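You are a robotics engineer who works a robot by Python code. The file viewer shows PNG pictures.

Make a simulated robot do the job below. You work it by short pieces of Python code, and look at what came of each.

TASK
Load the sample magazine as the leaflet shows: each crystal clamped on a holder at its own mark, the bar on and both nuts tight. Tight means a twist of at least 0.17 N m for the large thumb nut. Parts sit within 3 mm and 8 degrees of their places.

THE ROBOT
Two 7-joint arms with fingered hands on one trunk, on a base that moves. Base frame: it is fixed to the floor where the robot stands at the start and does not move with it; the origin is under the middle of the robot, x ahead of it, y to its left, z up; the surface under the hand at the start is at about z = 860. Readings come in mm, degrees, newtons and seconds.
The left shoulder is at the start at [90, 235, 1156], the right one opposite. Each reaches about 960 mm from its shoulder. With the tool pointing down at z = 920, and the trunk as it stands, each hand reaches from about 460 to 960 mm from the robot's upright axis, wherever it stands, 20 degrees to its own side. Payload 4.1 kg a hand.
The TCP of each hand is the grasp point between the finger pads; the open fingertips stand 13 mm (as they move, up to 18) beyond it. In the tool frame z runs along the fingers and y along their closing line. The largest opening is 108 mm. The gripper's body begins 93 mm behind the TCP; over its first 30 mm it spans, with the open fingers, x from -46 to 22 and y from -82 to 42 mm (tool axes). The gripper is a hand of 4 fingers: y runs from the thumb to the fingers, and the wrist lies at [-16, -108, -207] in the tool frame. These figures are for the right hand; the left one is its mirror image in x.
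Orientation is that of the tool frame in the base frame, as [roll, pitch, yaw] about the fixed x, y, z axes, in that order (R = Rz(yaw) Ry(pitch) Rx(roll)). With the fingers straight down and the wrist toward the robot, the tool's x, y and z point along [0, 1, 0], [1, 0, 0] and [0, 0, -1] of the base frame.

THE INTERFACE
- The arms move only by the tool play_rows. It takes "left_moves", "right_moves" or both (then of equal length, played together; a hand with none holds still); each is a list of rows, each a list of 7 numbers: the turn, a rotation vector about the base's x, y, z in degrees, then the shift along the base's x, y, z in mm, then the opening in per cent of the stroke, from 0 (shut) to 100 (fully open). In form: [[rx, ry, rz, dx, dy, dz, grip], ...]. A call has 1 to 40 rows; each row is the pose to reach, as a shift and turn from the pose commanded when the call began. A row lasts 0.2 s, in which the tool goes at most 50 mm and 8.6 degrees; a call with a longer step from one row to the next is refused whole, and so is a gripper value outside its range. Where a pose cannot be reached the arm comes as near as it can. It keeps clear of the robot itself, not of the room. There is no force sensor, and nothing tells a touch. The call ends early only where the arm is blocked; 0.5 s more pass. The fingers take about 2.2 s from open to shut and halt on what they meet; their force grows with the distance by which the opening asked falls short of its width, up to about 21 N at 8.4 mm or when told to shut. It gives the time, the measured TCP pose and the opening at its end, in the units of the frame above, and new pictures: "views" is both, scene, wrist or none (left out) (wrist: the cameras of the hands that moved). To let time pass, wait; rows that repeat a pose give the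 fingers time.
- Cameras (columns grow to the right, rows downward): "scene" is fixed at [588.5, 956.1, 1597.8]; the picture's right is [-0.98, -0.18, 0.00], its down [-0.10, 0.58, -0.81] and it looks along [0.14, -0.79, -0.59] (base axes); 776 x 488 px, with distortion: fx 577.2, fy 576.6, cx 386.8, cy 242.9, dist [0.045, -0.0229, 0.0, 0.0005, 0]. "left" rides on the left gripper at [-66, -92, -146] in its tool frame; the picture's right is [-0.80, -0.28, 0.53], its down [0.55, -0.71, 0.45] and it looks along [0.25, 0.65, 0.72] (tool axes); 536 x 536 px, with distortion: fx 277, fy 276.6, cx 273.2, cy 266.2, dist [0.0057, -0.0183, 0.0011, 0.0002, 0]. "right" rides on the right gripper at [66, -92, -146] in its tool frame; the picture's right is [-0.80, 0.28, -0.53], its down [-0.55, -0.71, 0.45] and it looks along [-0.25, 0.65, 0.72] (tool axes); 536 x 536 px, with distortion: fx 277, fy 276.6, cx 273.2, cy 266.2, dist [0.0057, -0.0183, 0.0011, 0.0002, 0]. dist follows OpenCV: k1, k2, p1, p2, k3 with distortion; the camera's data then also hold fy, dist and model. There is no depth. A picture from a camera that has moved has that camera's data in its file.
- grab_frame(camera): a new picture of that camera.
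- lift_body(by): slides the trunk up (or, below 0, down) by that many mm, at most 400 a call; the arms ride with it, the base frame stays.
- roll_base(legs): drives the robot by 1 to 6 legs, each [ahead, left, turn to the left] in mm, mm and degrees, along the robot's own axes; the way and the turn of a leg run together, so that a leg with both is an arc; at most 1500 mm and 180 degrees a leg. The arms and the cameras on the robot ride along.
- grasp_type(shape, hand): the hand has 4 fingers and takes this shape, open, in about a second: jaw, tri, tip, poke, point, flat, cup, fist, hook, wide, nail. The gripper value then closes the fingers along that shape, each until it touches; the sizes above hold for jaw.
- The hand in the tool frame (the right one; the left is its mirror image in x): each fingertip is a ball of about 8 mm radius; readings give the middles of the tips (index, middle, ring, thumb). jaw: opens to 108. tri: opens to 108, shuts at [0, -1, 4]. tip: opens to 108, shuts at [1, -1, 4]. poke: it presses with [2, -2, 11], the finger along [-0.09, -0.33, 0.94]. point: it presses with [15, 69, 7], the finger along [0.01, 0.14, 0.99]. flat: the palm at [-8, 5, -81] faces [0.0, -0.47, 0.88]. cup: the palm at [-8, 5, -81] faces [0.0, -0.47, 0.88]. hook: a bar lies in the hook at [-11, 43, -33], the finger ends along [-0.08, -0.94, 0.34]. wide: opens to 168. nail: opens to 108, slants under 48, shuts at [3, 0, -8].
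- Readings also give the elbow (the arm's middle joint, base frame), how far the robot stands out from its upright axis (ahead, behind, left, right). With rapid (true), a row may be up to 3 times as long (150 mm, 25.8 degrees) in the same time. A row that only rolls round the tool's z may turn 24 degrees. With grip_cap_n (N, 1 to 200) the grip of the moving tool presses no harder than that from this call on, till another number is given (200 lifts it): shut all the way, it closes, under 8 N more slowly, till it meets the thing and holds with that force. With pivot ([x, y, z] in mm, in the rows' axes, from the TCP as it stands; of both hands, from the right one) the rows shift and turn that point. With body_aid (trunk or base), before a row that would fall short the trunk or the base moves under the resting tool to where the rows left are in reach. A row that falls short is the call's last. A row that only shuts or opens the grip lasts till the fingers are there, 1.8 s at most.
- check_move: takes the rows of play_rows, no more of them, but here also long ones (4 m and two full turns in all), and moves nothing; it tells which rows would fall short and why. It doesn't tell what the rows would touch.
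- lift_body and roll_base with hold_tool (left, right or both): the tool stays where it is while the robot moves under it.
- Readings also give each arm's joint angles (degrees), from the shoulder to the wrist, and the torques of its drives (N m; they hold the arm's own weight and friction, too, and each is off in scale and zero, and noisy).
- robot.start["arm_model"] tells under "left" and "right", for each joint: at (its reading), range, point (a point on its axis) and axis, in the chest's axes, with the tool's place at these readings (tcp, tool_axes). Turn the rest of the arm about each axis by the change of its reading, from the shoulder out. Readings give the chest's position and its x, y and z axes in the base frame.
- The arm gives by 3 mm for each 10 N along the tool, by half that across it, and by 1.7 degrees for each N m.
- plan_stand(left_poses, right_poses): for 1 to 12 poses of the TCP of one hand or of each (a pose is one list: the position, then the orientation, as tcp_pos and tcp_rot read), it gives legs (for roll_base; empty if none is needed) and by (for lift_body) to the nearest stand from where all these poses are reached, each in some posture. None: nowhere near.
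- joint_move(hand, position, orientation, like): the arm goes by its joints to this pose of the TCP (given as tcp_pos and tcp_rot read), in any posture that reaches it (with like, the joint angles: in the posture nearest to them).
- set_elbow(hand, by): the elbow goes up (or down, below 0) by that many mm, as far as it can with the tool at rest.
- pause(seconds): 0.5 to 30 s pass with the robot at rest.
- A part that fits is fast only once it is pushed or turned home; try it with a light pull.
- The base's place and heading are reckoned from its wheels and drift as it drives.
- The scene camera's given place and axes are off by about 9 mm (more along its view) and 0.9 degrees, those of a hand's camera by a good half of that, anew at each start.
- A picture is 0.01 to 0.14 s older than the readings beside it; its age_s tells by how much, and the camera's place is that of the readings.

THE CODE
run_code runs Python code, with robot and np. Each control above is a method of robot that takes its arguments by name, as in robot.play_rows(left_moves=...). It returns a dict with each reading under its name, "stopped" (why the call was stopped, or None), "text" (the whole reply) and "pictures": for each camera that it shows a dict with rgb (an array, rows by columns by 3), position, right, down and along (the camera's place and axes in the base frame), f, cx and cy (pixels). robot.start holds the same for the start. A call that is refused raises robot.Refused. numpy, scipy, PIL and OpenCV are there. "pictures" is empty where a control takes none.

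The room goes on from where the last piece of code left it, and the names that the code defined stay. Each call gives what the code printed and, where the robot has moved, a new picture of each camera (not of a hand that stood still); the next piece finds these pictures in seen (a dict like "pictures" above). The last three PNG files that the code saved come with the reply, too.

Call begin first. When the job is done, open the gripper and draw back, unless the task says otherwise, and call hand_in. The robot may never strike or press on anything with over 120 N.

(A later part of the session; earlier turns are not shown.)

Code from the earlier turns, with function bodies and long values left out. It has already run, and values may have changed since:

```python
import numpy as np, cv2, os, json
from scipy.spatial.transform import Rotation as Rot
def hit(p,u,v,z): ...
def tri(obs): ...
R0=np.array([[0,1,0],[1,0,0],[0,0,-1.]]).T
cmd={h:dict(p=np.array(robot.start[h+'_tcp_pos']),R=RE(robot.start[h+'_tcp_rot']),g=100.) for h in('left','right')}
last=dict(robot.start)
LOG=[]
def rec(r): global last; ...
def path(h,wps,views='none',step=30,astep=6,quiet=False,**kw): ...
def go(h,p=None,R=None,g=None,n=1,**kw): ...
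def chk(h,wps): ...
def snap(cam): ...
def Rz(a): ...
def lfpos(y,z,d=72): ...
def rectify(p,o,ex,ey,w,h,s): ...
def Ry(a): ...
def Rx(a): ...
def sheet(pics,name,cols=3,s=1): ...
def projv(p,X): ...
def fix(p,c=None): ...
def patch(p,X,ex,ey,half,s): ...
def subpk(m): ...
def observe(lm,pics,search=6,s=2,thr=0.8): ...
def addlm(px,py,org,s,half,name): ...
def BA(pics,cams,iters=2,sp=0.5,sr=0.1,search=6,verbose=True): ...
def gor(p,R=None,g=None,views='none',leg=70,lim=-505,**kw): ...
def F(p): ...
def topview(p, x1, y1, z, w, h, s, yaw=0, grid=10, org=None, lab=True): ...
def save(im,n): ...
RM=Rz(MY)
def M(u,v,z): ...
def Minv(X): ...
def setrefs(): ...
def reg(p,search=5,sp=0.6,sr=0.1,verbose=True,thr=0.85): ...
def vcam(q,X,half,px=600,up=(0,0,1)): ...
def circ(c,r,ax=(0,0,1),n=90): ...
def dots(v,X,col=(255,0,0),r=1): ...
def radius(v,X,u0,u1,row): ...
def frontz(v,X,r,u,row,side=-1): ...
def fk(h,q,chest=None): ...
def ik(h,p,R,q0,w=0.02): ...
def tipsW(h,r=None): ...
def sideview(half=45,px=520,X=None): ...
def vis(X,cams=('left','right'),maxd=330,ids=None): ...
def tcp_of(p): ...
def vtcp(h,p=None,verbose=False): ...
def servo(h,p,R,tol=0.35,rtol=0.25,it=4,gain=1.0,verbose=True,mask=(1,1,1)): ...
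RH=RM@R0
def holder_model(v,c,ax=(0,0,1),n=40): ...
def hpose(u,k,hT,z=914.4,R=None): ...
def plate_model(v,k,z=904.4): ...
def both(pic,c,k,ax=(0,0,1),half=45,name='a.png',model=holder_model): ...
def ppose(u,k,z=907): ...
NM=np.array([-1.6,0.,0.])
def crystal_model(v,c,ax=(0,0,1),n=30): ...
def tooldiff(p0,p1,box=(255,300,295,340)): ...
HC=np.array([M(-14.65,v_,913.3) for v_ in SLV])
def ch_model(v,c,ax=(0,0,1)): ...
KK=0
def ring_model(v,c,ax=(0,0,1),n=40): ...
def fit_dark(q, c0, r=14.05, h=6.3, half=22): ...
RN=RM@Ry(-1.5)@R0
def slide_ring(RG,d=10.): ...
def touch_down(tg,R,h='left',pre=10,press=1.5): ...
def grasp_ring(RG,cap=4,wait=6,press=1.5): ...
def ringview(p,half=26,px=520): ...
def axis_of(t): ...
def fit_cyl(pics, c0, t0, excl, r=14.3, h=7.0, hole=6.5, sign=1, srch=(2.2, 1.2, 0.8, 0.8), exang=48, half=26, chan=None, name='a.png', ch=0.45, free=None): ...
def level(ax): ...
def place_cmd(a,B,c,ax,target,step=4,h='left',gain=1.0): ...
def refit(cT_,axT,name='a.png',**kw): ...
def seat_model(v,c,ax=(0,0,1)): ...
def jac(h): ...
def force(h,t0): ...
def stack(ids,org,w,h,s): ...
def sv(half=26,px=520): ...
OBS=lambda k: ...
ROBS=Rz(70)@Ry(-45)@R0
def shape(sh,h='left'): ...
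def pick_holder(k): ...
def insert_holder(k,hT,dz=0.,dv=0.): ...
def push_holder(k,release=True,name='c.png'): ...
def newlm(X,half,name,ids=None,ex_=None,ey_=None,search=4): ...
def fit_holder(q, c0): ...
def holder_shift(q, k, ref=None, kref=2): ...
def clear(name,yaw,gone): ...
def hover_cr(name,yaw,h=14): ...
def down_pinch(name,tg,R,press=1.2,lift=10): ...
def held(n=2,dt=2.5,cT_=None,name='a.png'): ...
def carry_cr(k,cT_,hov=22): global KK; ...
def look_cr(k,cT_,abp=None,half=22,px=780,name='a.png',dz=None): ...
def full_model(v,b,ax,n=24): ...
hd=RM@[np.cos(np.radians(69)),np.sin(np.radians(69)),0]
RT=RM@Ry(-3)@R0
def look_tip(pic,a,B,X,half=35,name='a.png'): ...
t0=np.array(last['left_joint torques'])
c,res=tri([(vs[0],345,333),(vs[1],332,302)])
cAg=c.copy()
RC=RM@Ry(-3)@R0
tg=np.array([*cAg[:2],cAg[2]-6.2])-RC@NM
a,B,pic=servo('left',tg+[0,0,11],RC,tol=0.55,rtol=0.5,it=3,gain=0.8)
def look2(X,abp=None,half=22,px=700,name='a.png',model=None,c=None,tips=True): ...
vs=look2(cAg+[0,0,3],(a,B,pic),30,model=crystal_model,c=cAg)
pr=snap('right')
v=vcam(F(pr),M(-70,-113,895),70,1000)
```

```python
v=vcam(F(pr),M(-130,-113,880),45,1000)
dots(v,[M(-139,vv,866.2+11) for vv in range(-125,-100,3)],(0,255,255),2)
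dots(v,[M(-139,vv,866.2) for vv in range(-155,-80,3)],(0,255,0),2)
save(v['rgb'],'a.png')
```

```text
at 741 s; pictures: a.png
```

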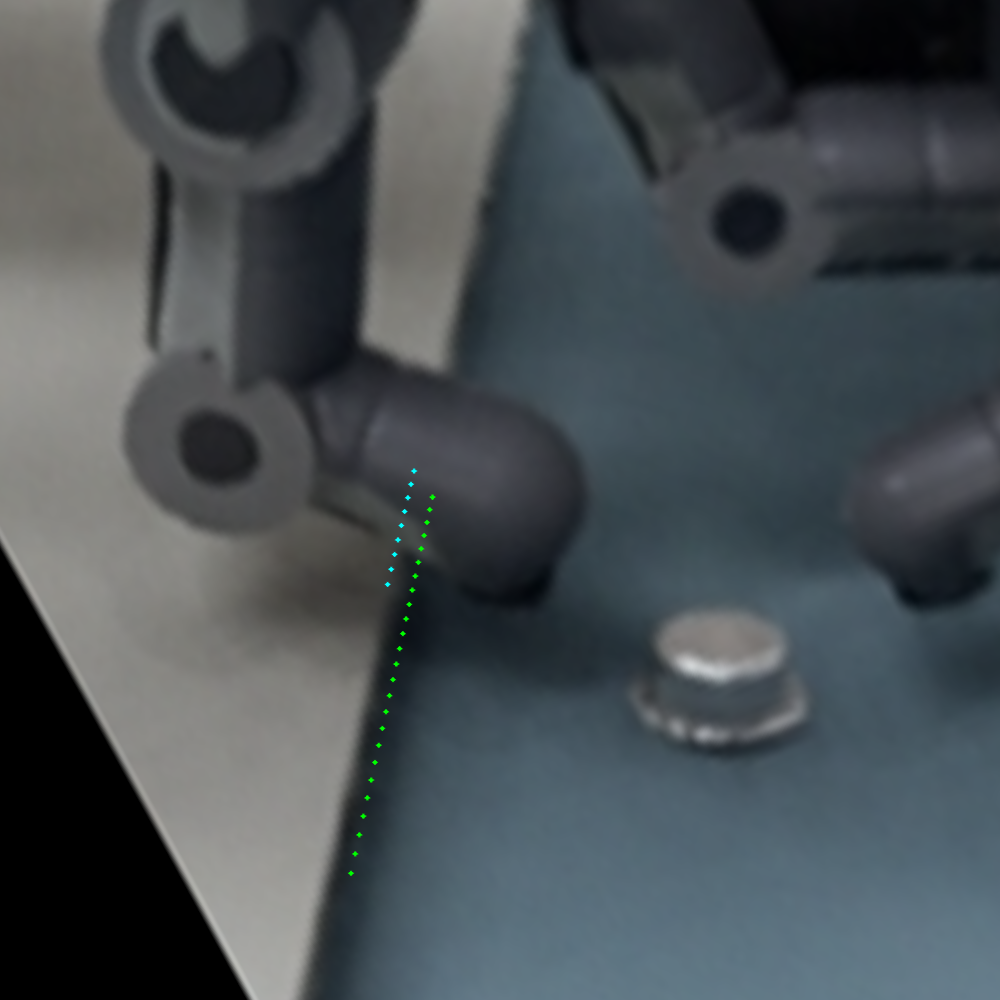

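```python
def tipsr(): return last['left_opening'],last['left_fingertips'][0],last['left_fingertips'][3]
go('left',g=16,quiet=True); print(tipsr())
a,B,pic=vtcp('left')
go('left',cmd['left']['p']+(tg+[0,0,4]-a)*[.5,.5,1],step=4,quiet=True); a,B,pic=vtcp('left'); print('  4',a-tg)
go('left',cmd['left']['p']+(tg+[0,0,1.5]-a)*[.6,.6,1],n=2,quiet=True); a,B,pic=vtcp('left'); print('  near',a-tg,tipsr()); t0=np.array(last['left_joint torques'])
go('left',cmd['left']['p']+[0,0,tg[2]-a[2]-2.2],step=1.2,quiet=True); a,B,pic=vtcp('left'); print('  down',a-tg,tipsr(),force('left',t0))
V=look2(cAg-[0,0,2],(a,B,pic),22,500,None,tips=False)
go('left',g=0,grip_cap_n=5,quiet=True); rec(robot.pause(seconds=0.5)); a,B,pic=vtcp('left'); print('  shut',a-tg,tipsr(),force('left',t0))
V+=look2(cAg-[0,0,2],(a,B,pic),22,500,None,tips=False)
go('left',cmd['left']['p']+[0,0,8],step=8,quiet=True); a,B,pic=vtcp('left'); print('  up',a-tg,tipsr())
V+=look2(cAg+[0,0,-2+a[2]-tg[2]],(a,B,pic),22,500,None,tips=False)
sheet(V[0::2]+V[1::2],'a.png',3)
```

```text
(18.5, [-2.5, 15.9, -8.1], [-1.6, -15.9, -9.5])
  4 [-1.44  0.68  5.03]
  near [-0.15 -0.29  1.13] (16.4, [-1.6, 16.4, -7.0], [-1.1, -17.7, -8.9])
  down [ 0.04 -0.08  0.71] (16.5, [-1.6, 16.4, -7.0], [-1.1, -17.7, -8.9]) [-2.43  0.61  5.49]
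  shut [ 0.25  0.15 -0.54] (8.3, [-3.0, 12.1, -7.3], [-0.8, -13.2, -9.7]) [-0.66  0.33  2.92]
  up [ 0.21 -0.02  6.2 ] (8.3, [-3.0, 12.1, -7.3], [-0.8, -13.2, -9.7])
at 746 s; pictures: scene, left, a.png
```

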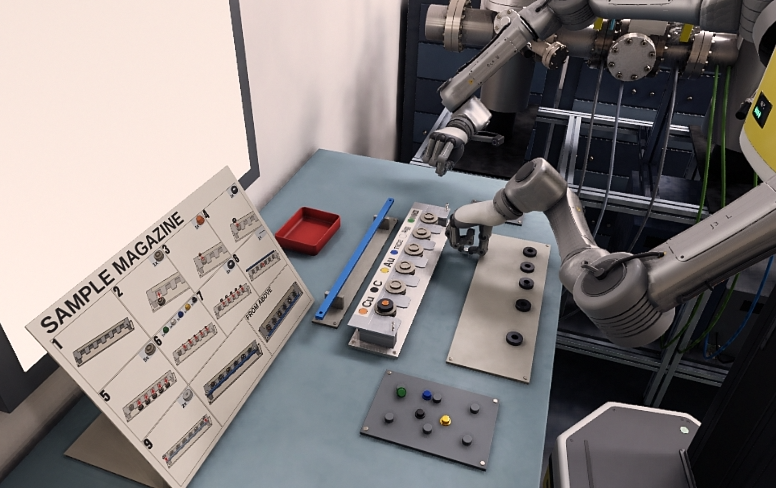

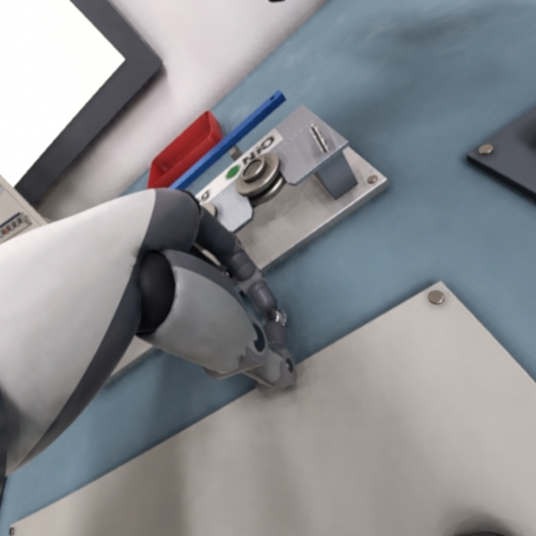

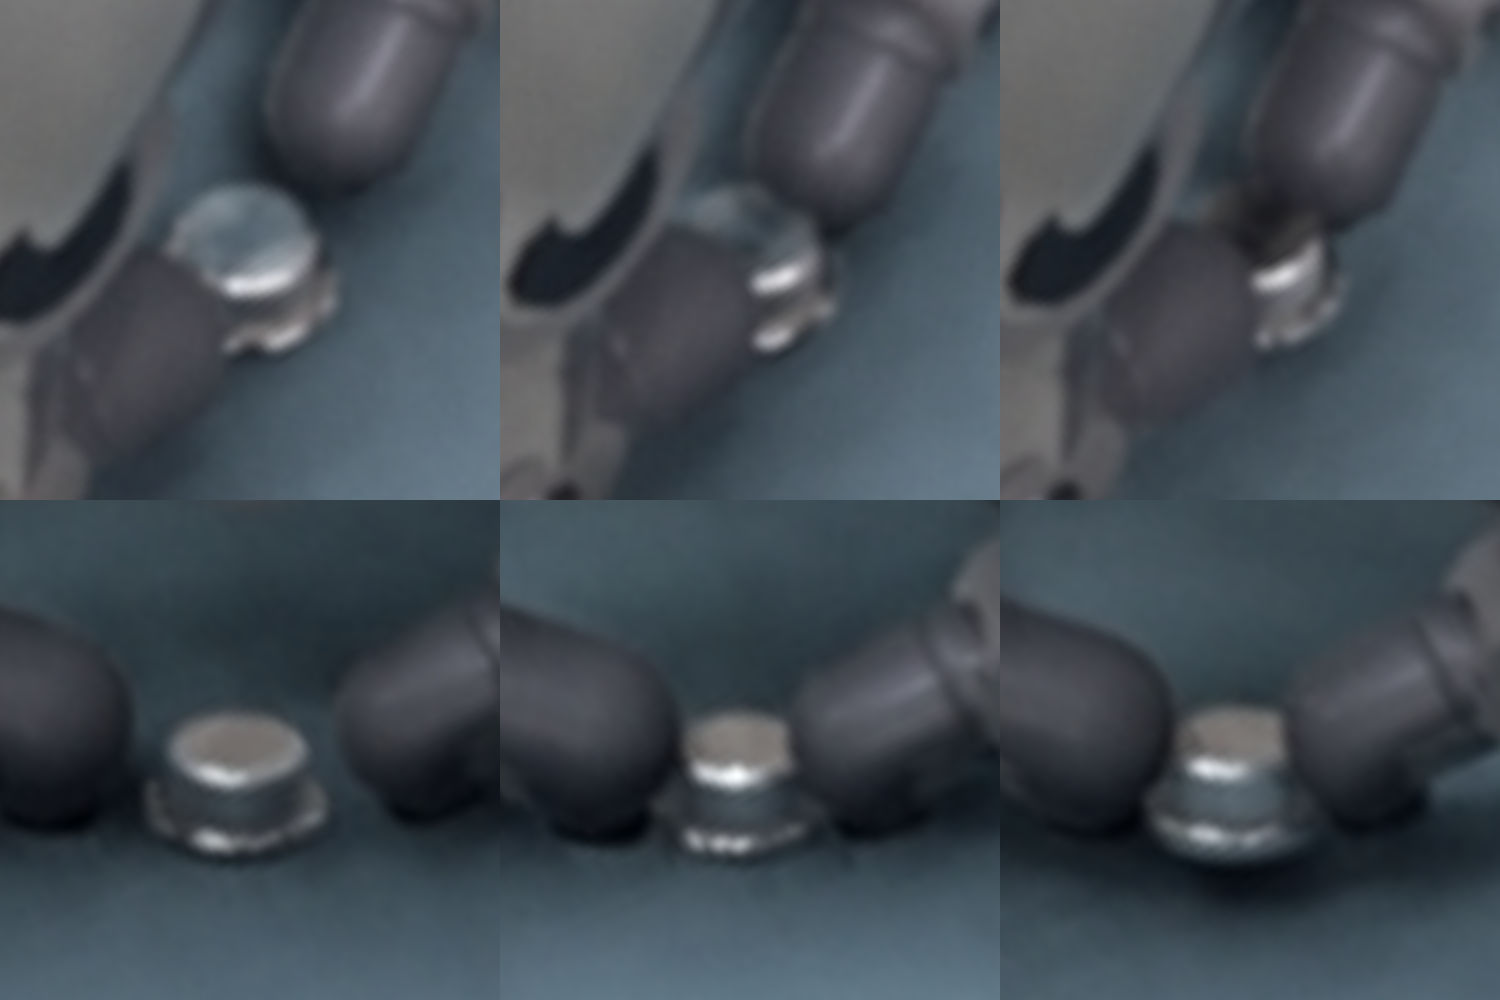

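```python
cT4=B.T@(np.array([*cAg[:2],cAg[2]+ (a[2]-tg[2])+0.54])-a); print(cT4)
def shake(d=RM@[0,6,0],n=2):
    p=cmd['left']['p'].copy(); path('left',[dict(p=p+d*s,R=None,g=None,n=1) for s in [1,-1]*n+[0]],quiet=True)
V=[]
for i in range(3):
    if i==1: shake()
    else: rec(robot.pause(seconds=2.5))
    a,B,pic=vtcp('left'); print(a-tg,tipsr())
    V+=look2(a+B@cT4-[0,0,2],(a,B,pic),22,500,None,tips=False,model=crystal_model,c=a+B@cT4)
sheet(V[0::2]+V[1::2],'a.png',3)
```

```text
[-1.62  0.15 -6.74]
[0.36 0.15 6.01] (8.3, [-3.0, 12.1, -7.3], [-0.8, -13.2, -9.7])
[0.17 0.38 6.32] (8.0, [-3.0, 12.1, -7.3], [-0.8, -13.2, -9.7])
[0.05 0.43 6.3 ] (7.4, [-2.1, 12.7, -7.2], [-0.1, -11.2, -9.1])
at 753 s; pictures: scene, a.png
```

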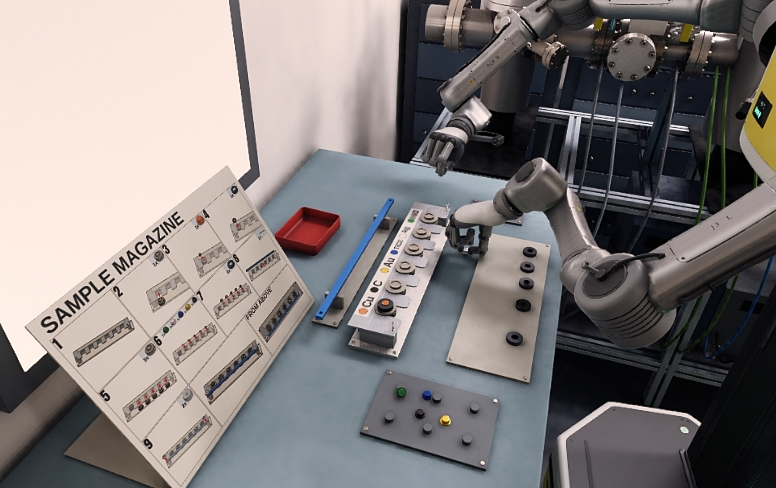

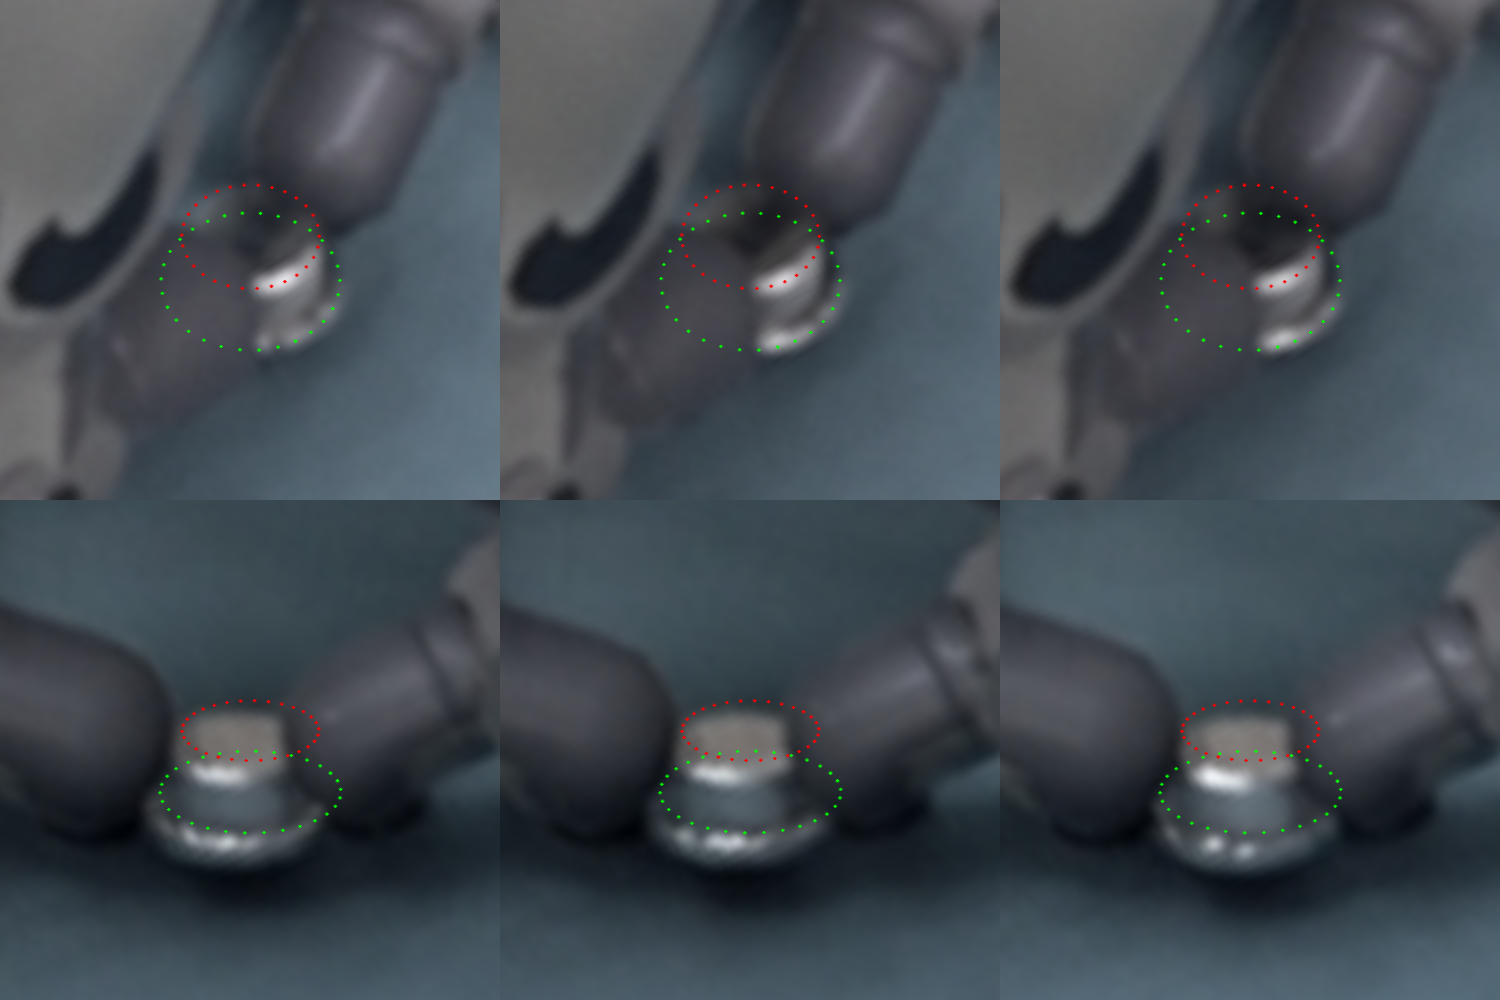

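```python
go('left',cmd['left']['p']+[0,0,-5.2],step=2.6,quiet=True); a,B,pic=vtcp('left'); print(a-tg,tipsr())
go('left',g=15,quiet=True)
go('left',cmd['left']['p']+[0,0,4.5],step=2.6,quiet=True)
a,B,pic=servo('left',tg+[0,0,5.2],RC,tol=0.4,rtol=0.5,it=3,gain=0.8); print(a-tg,tipsr())
vs=look2(cAg-[0,0,2],(a,B,pic),22,700,model=crystal_model,c=cAg)
```

```text
[0.43 0.27 0.32] (7.8, [-2.6, 11.5, -7.4], [-1.2, -13.2, -9.0])
  servo 0 err [-0.64 -0.16 -0.6 ] [-0.03  0.05  0.08]
  servo 1 err [0.44 0.01 0.73] [-0.02  0.07  0.06]
  servo 2 err [-0.74  0.3  -0.29] [-0.04  0.11  0.03]
  servo 3 err [ 0.35  0.37 -0.08] [-0.09 -0.    0.03]
[-0.35 -0.37  5.28] (15.3, [-2.4, 15.7, -6.8], [-0.8, -16.0, -9.2])
at 758 s; pictures: scene, left, a.png
```

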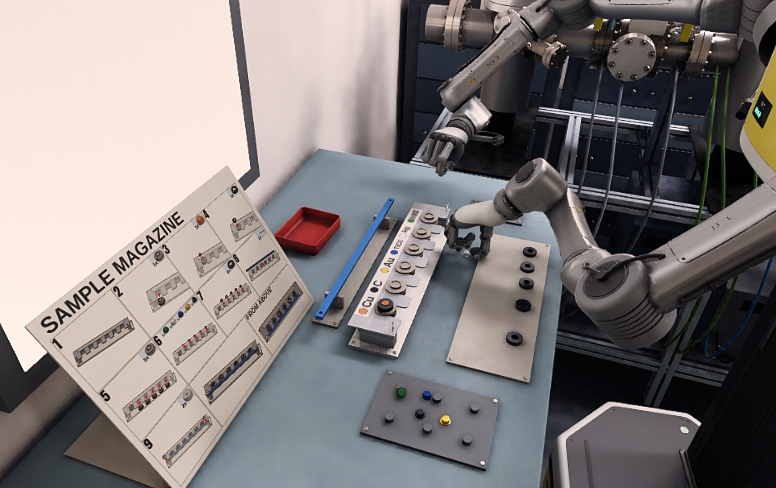

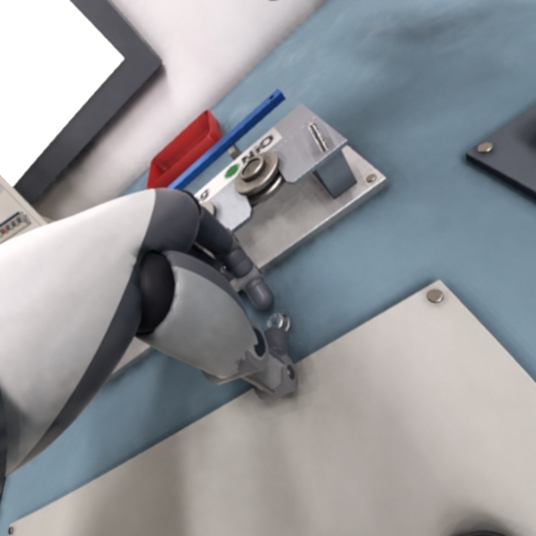

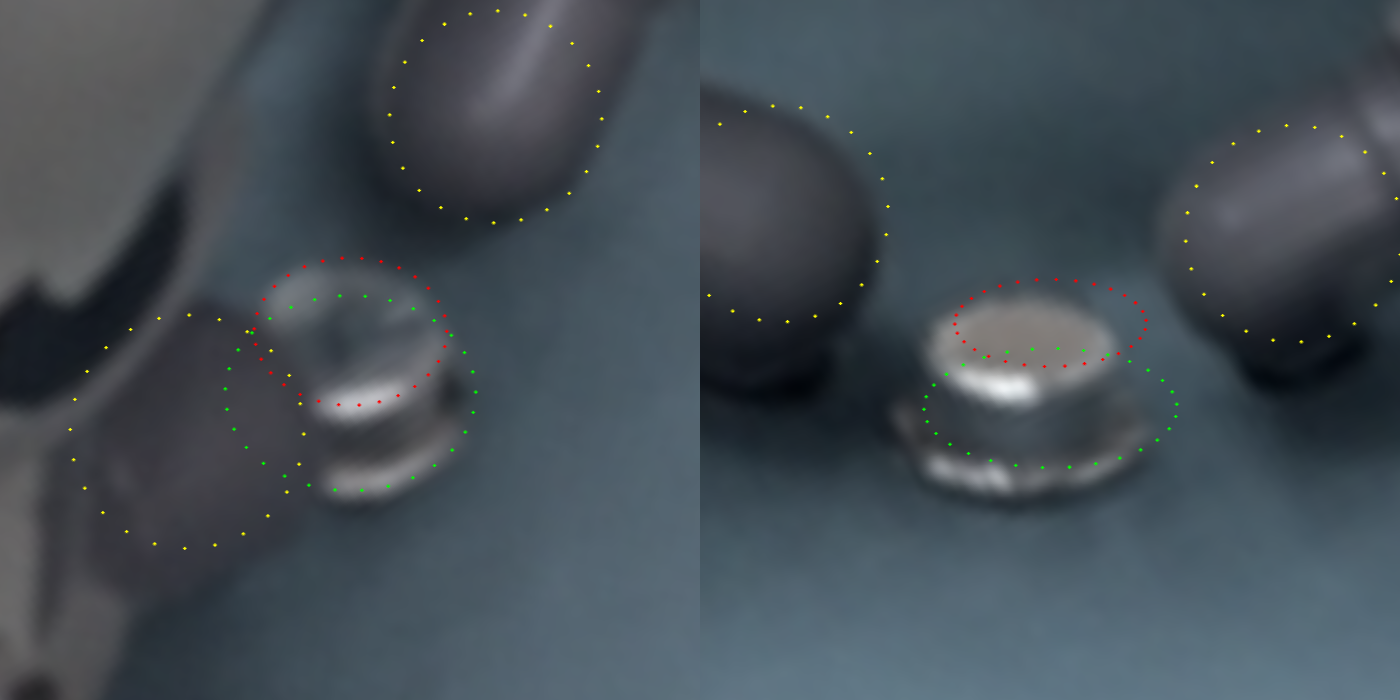

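```python
go('left',g=0,grip_cap_n=3,quiet=True); rec(robot.pause(seconds=0.5)); a,B,pic=vtcp('left'); print('  shut',a-tg,tipsr())
cT4=B.T@(cAg-a); print(cT4)
V=look2(cAg-[0,0,2],(a,B,pic),18,400,None,tips=False)
go('left',cmd['left']['p']+[0,0,4],step=4,quiet=True)
for i in range(3):
    if i: rec(robot.pause(seconds=4))
    a,B,pic=vtcp('left'); print(last['t'],a-tg,tipsr())
    V+=look2(a+B@cT4-[0,0,2],(a,B,pic),18,400,None,tips=False)
sheet(V[0::2]+V[1::2],'a.png',4)
```

```text
shut [-0.3  -0.26  5.49] (2.0, [-3.7, 8.6, -6.4], [-1.4, -11.2, -8.1])
[-1.3   0.29 -0.69]
760.1 [-1.24  0.16  9.48] (2.0, [-3.7, 8.6, -6.4], [-1.4, -11.2, -8.1])
764.1 [-1.27  0.06  9.47] (1.6, [-3.7, 8.6, -6.4], [-1.4, -11.2, -8.1])
768.1 [-1.27  0.04  9.48] (2.2, [-3.7, 8.6, -6.4], [-1.4, -11.2, -8.1])
at 768 s; pictures: scene, left, a.png
```

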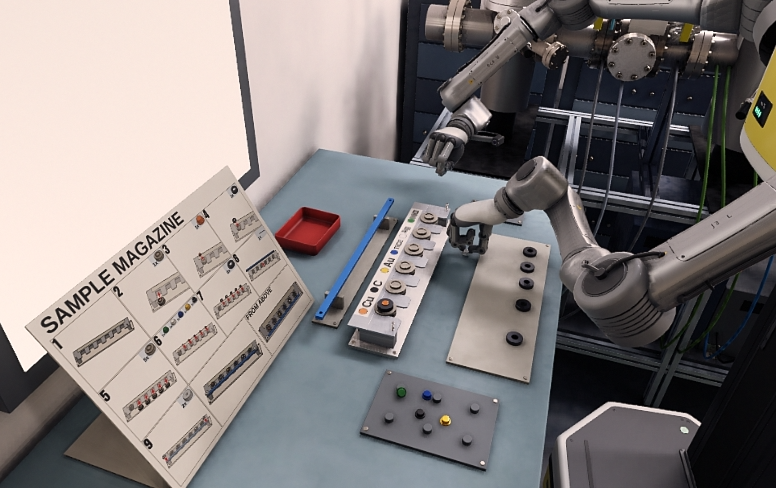

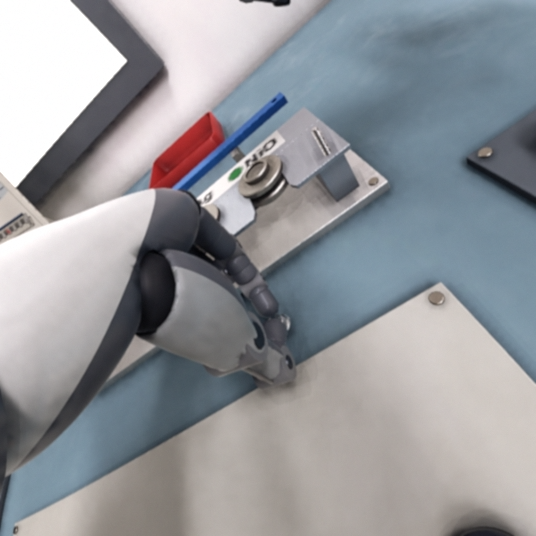

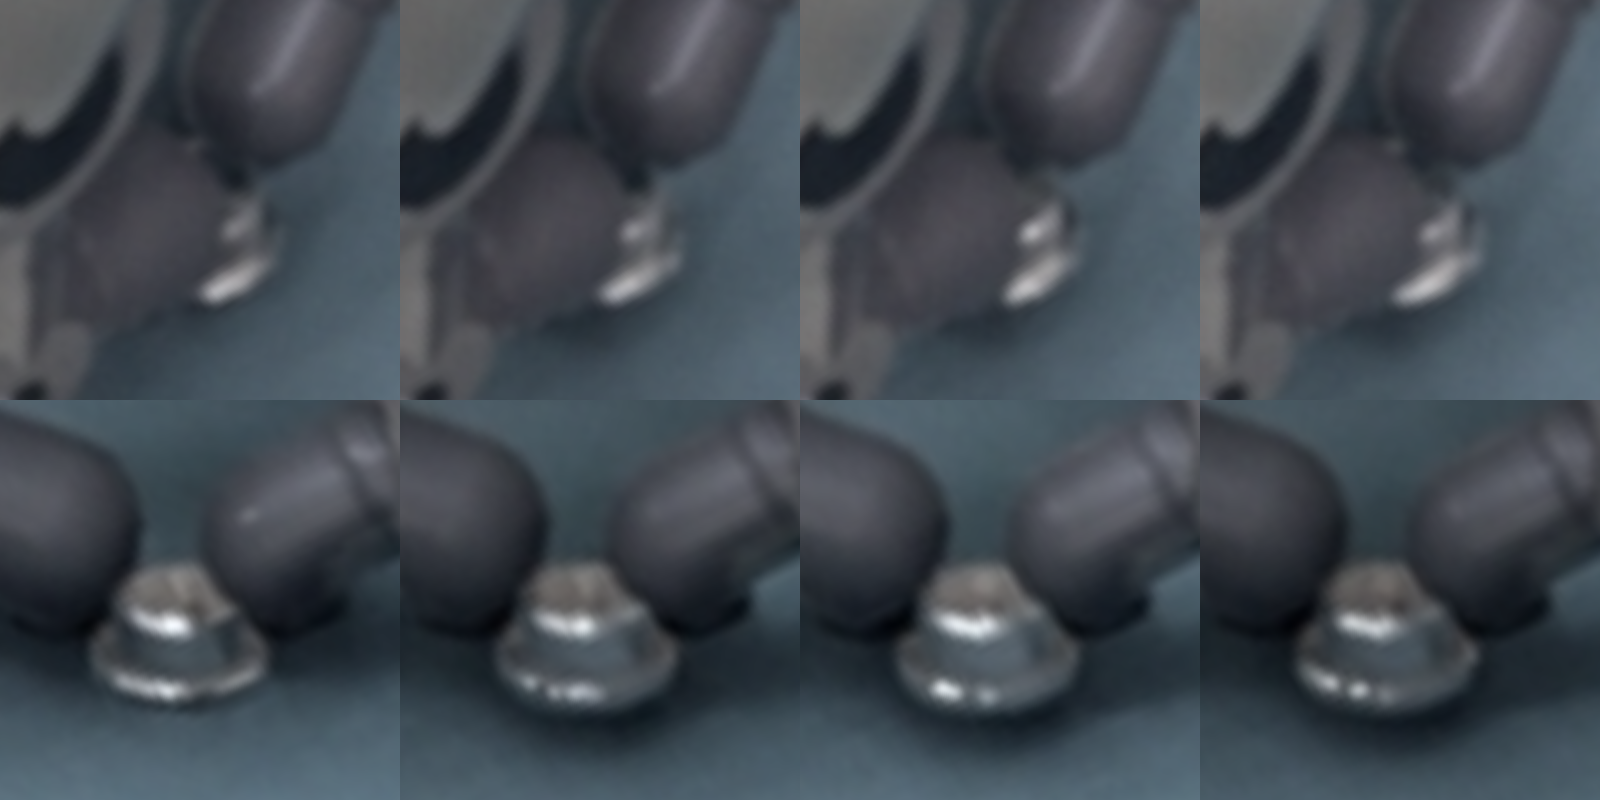

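```python
V=[]
for i in range(4):
    if i%2==0: shake(RM@[0,12,0],3)
    else: rec(robot.pause(seconds=9))
    a,B,pic=vtcp('left'); print(last['t'],a-tg,tipsr())
    V+=look2(a+B@cT4-[0,0,2],(a,B,pic),18,400,None,tips=False)
sheet(V[0::2]+V[1::2],'a.png',4)
```

```text
770.0 [-0.75  0.16  9.79] (1.6, [-3.7, 8.6, -6.4], [-1.4, -11.2, -8.1])
779.0 [-1.28 -0.3   9.98] (1.8, [-3.7, 8.6, -6.4], [-1.4, -11.2, -8.1])
780.9 [-0.47  0.12  8.45] (2.4, [-3.7, 8.6, -6.4], [-1.7, -11.0, -8.0])
789.9 [-0.63 -0.12  8.41] (2.7, [-3.7, 8.6, -6.4], [-1.7, -11.0, -8.0])
at 790 s; pictures: scene, a.png
```

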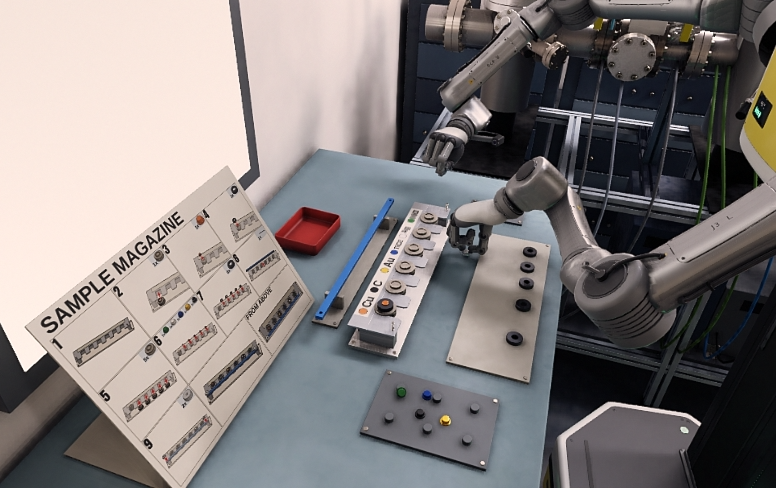

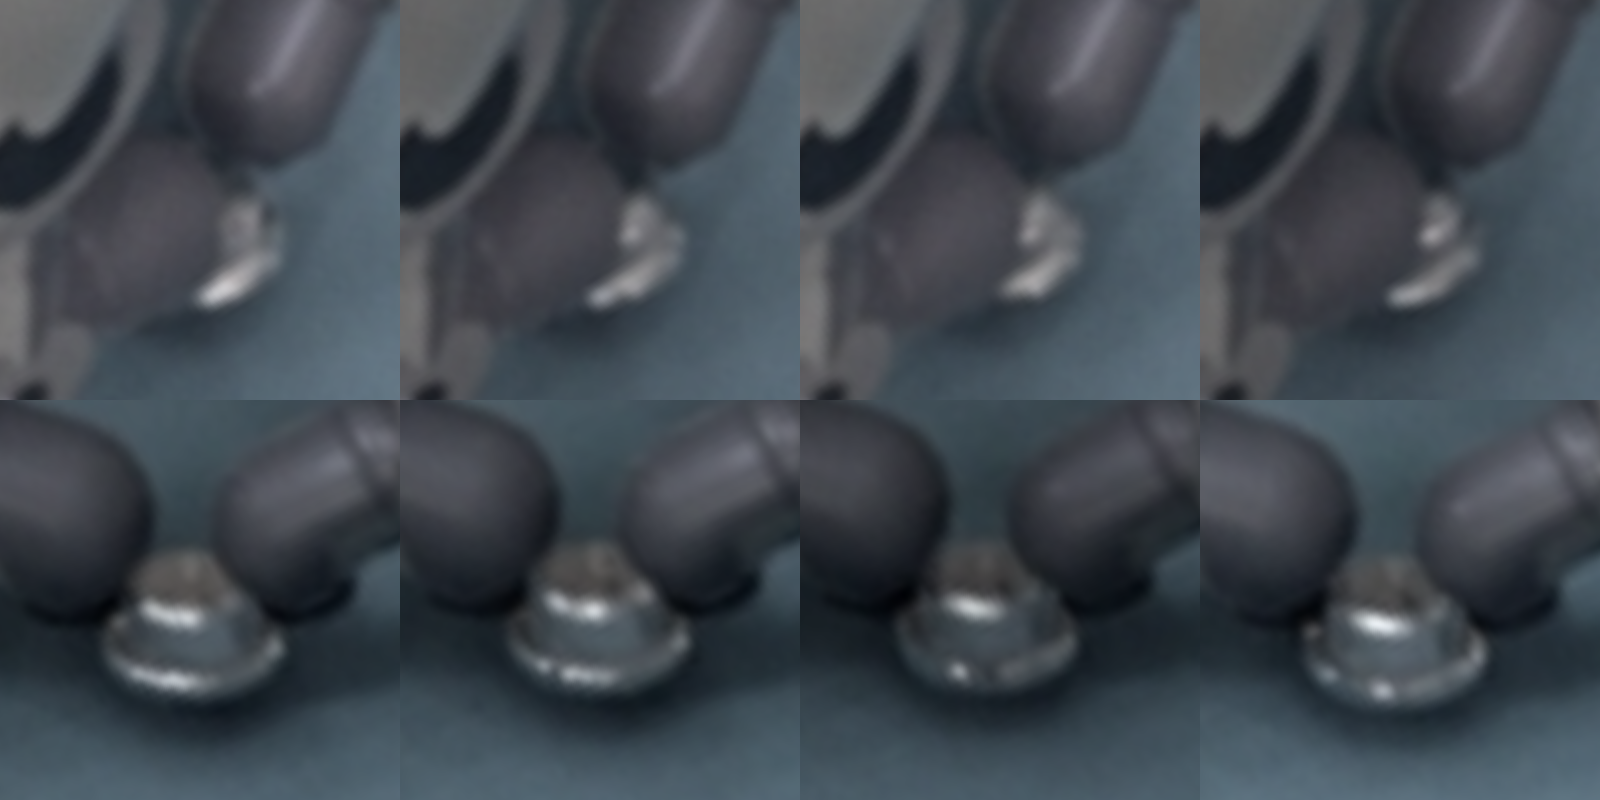

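```python
gor(OBS(4),ROBS,step=20)
def carry_cr(k,cT_,R,hov=16):
    global KK; KK=k
    p=cmd['left']['p']
    go('left',[p[0]-3,p[1],940],step=12,quiet=True)
    tg=HC[k]+[0,0,hov]-R@cT_
    go('left',[tg[0],tg[1],940],R,step=25,astep=4,quiet=True)
    go('left',tg+[0,0,1],step=6,quiet=True)
    a,B,pic=servo('left',tg,R,tol=0.6,rtol=0.4,it=2,gain=0.8,verbose=False)
    print(a-tg,tipsr())
    return look_cr(k,cT_,(a,B,pic),half=20)
cT4=np.array([-1.3,0.0,-0.4])
a,B,vs=carry_cr(4,cT4,RC)
```

```text
right t 791.0 p [ 713.6 -175.8  974. ] err [ 2.13 -0.32 -1.  ] rerr [0.48 0.15 0.2 ] open 0.1 q [72.8, 45.5, -113.7, 50.2, -136.9, -62.1, -130.3]
  elbow [421.5, -420.2, 1291.1] [750.0, 289.0, 352.0, 500.0]
[0.57 0.07 1.11] (0.2, [-3.0, 6.7, -7.1], [-1.4, -6.5, -9.1])
crystal - HC [ 0.56  0.15 17.11]
at 796 s; pictures: scene, right, left, a.png
```

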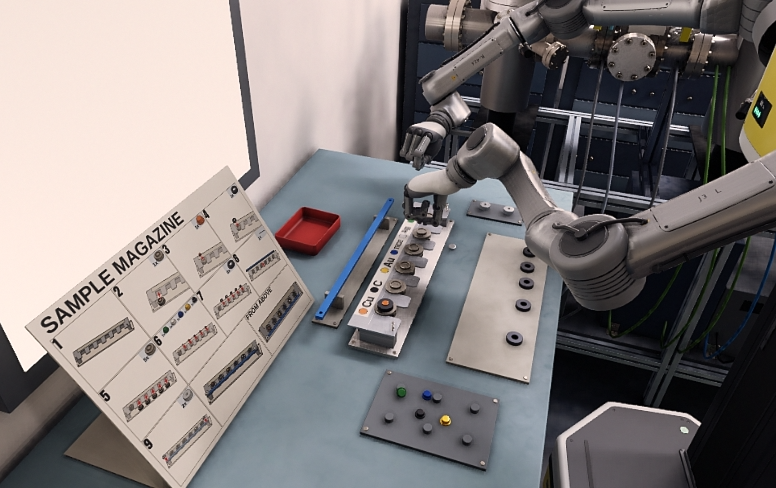

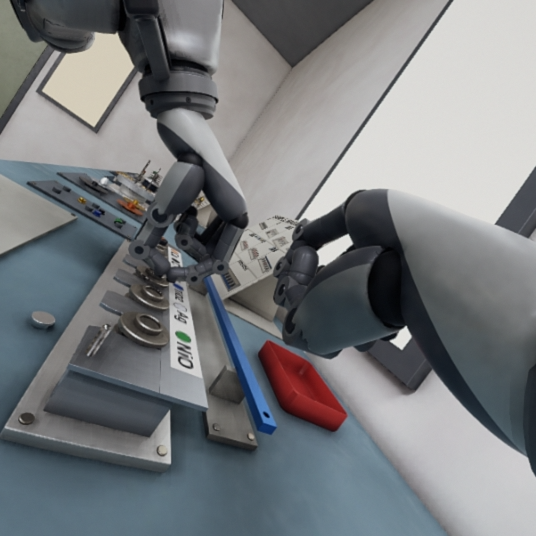

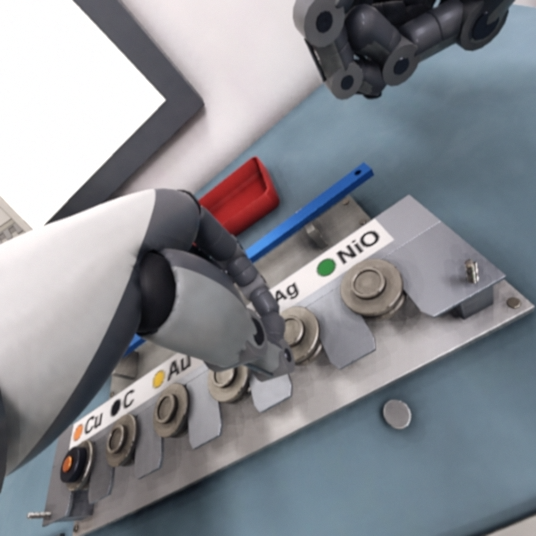

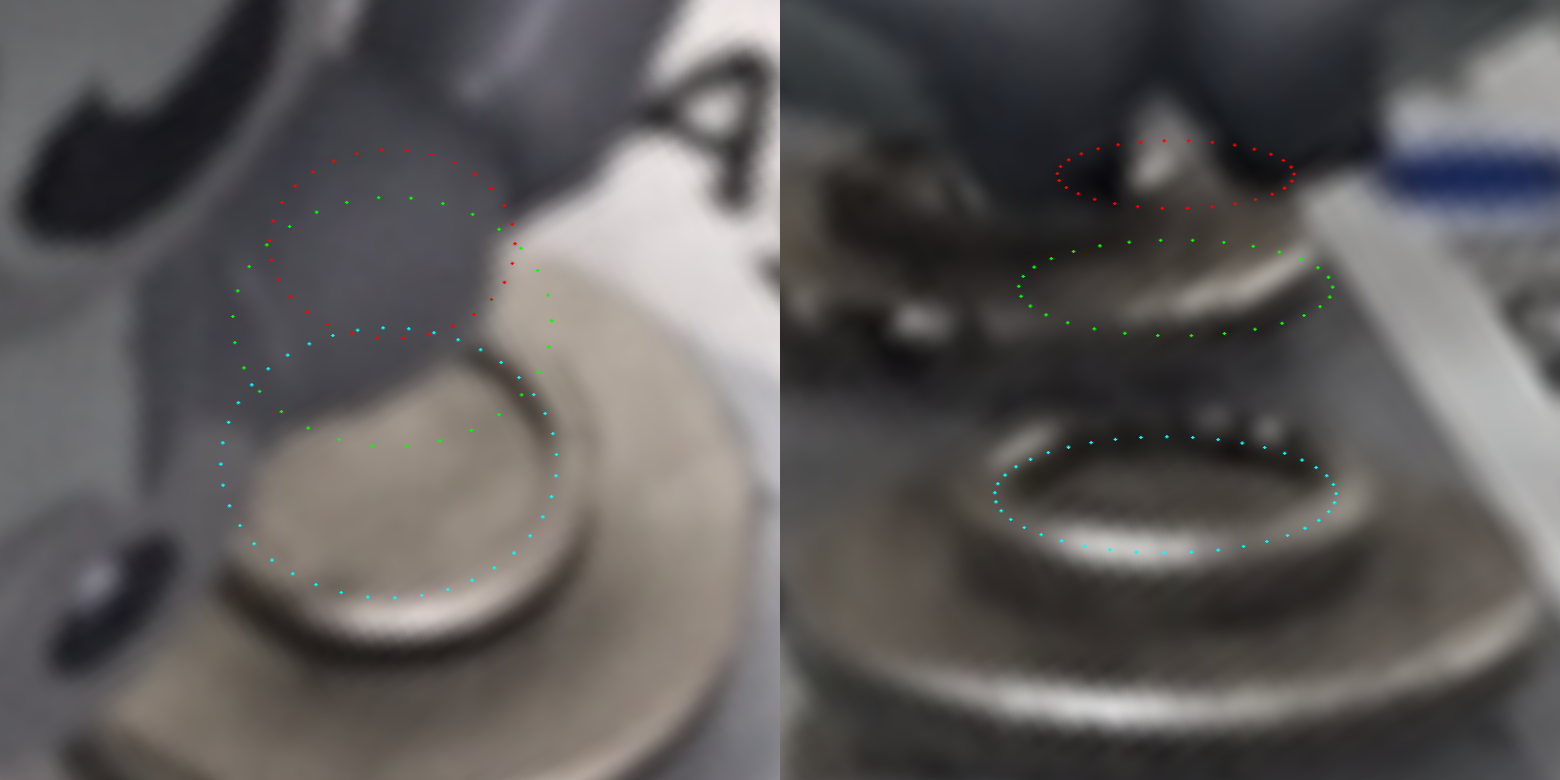

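```python
pl=[p for p in LOG if p['cam']=='left' and 'vp' in p][-1]
X=hit(F(pl),397,413,868.1); print(Minv(X))
go('left',cmd['left']['p']+[0,0,20],step=10,quiet=True)
go('left',M(-150,-90,945),RT,step=20,quiet=True)
shape('point'); IT=np.array([-15.2,68.0,0.1])
tg=X+hd*19+[0,0,30]-RT@IT
go('left',tg,step=12,quiet=True)
a,B,pic=vtcp('left'); pr=snap('right'); reg(pr)
vs=[vcam(F(p),X,22,700) for p in (pic,pr)]
for v in vs: dots(v,circ(X,8,n=24),(0,255,0)); dots(v,circ(X-[0,0,7.3],6,n=24))
sheet(vs,'a.png',2); print(a-tg)
```

```text
[ -77.56 -124.27  868.1 ]
reg 473 7 rms 0.09 [ 0.11 -0.13  0.98 -0.06  0.08 -0.05]
[-0.52 -1.16 -0.3 ]
at 802 s; pictures: scene, left, a.png
```

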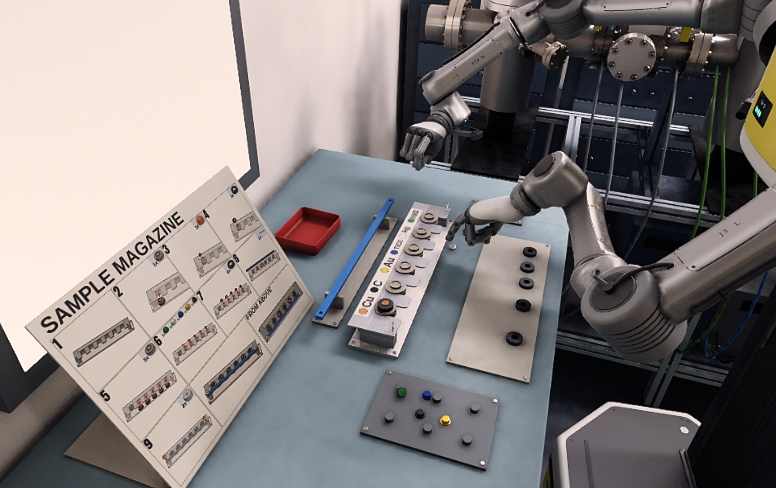

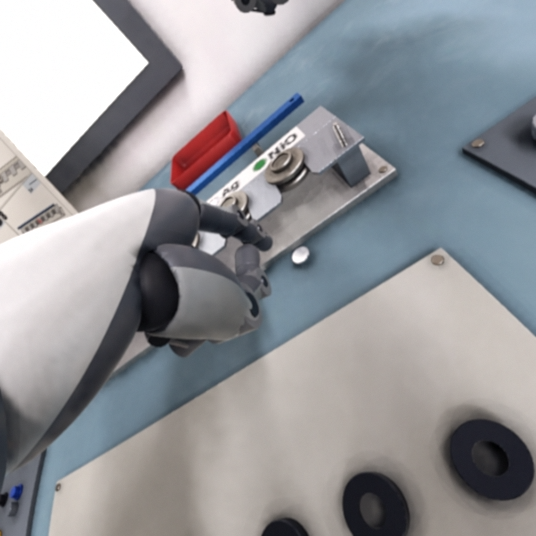

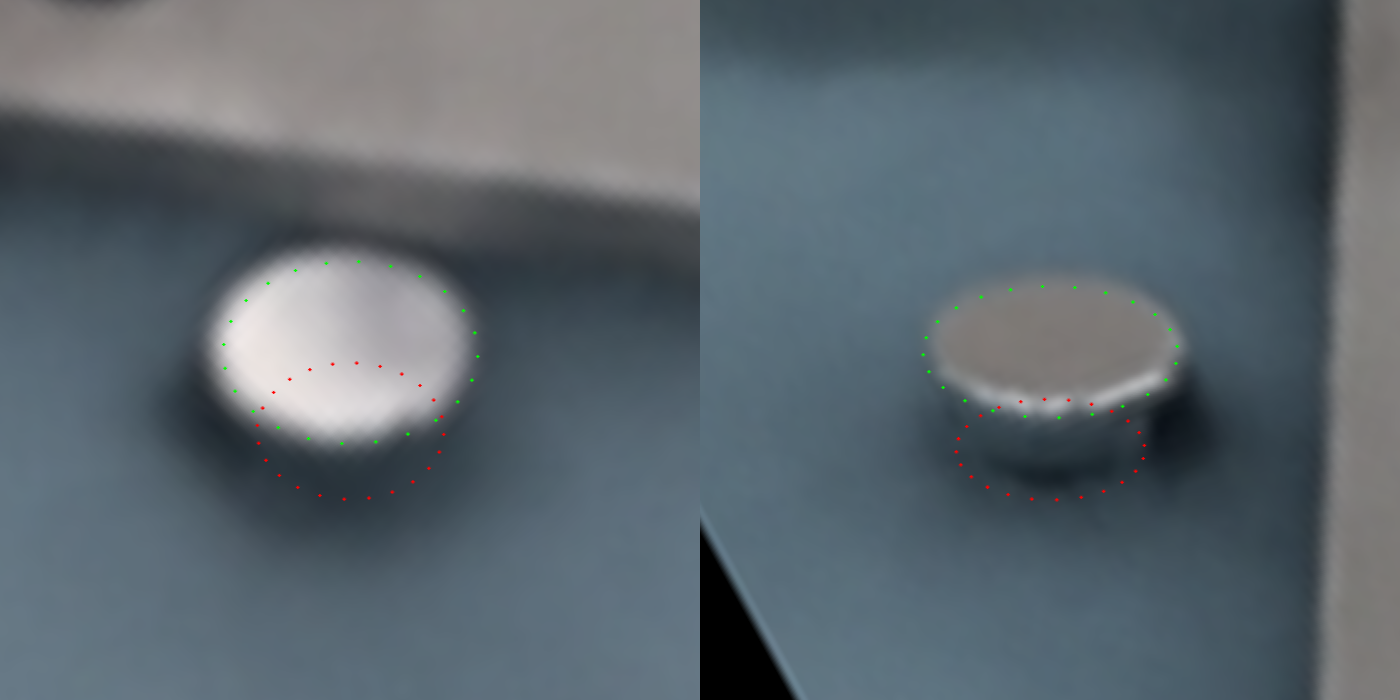

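```python
X,res=tri([(vs[0],344,347),(vs[1],355,343)]); print(Minv(X),res)
z0=867.9
st=np.array([X[0],X[1],z0])+hd*16.5
tg=st-RT@IT
go('left',cmd['left']['p']+(tg+[0,0,3]-a),step=7,quiet=True)
a,B,pic=servo('left',tg+[0,0,0.2],RT,tol=0.5,rtol=0.5,it=3,gain=0.8,verbose=False); print(RM.T@(a-tg),last['left_fingertips'][0])
off=cmd['left']['p']-a
def arc(th,sl=0.12): # ball centre for a tilt th
    fw=2.0+13.5-15*np.cos(np.radians(25.7+th))+sl*th; up=15*np.sin(np.radians(25.7+th))-6.5
    return tg-hd*fw+[0,0,up]
V=look2(X-hd*5,(a,B,pic),25,500,None,tips=False)
for ths in ([0,3,6,9,12,15],[18,21,24,27,30]):
    path('left',[dict(p=arc(t)+off,R=None,g=None,n=1) for t in ths],quiet=True)
    a,B,pic=vtcp('left'); print(RM.T@(a-arc(ths[-1])))
    V+=look2(X-hd*5,(a,B,pic),25,500,None,tips=False)
sheet(V[0::2]+V[1::2],'a.png',3)
```

```text
[ -77.35 -123.8   868.23] [[-0.6, -1.8], [-1.2, 1.5]]
[-0.33  0.66  0.83] [-14.6, 68.6, -0.6]
[ 0.12 -0.87 -0.1 ]
[ 0.65 -1.19 -0.25]
at 808 s; pictures: scene, left, a.png
```

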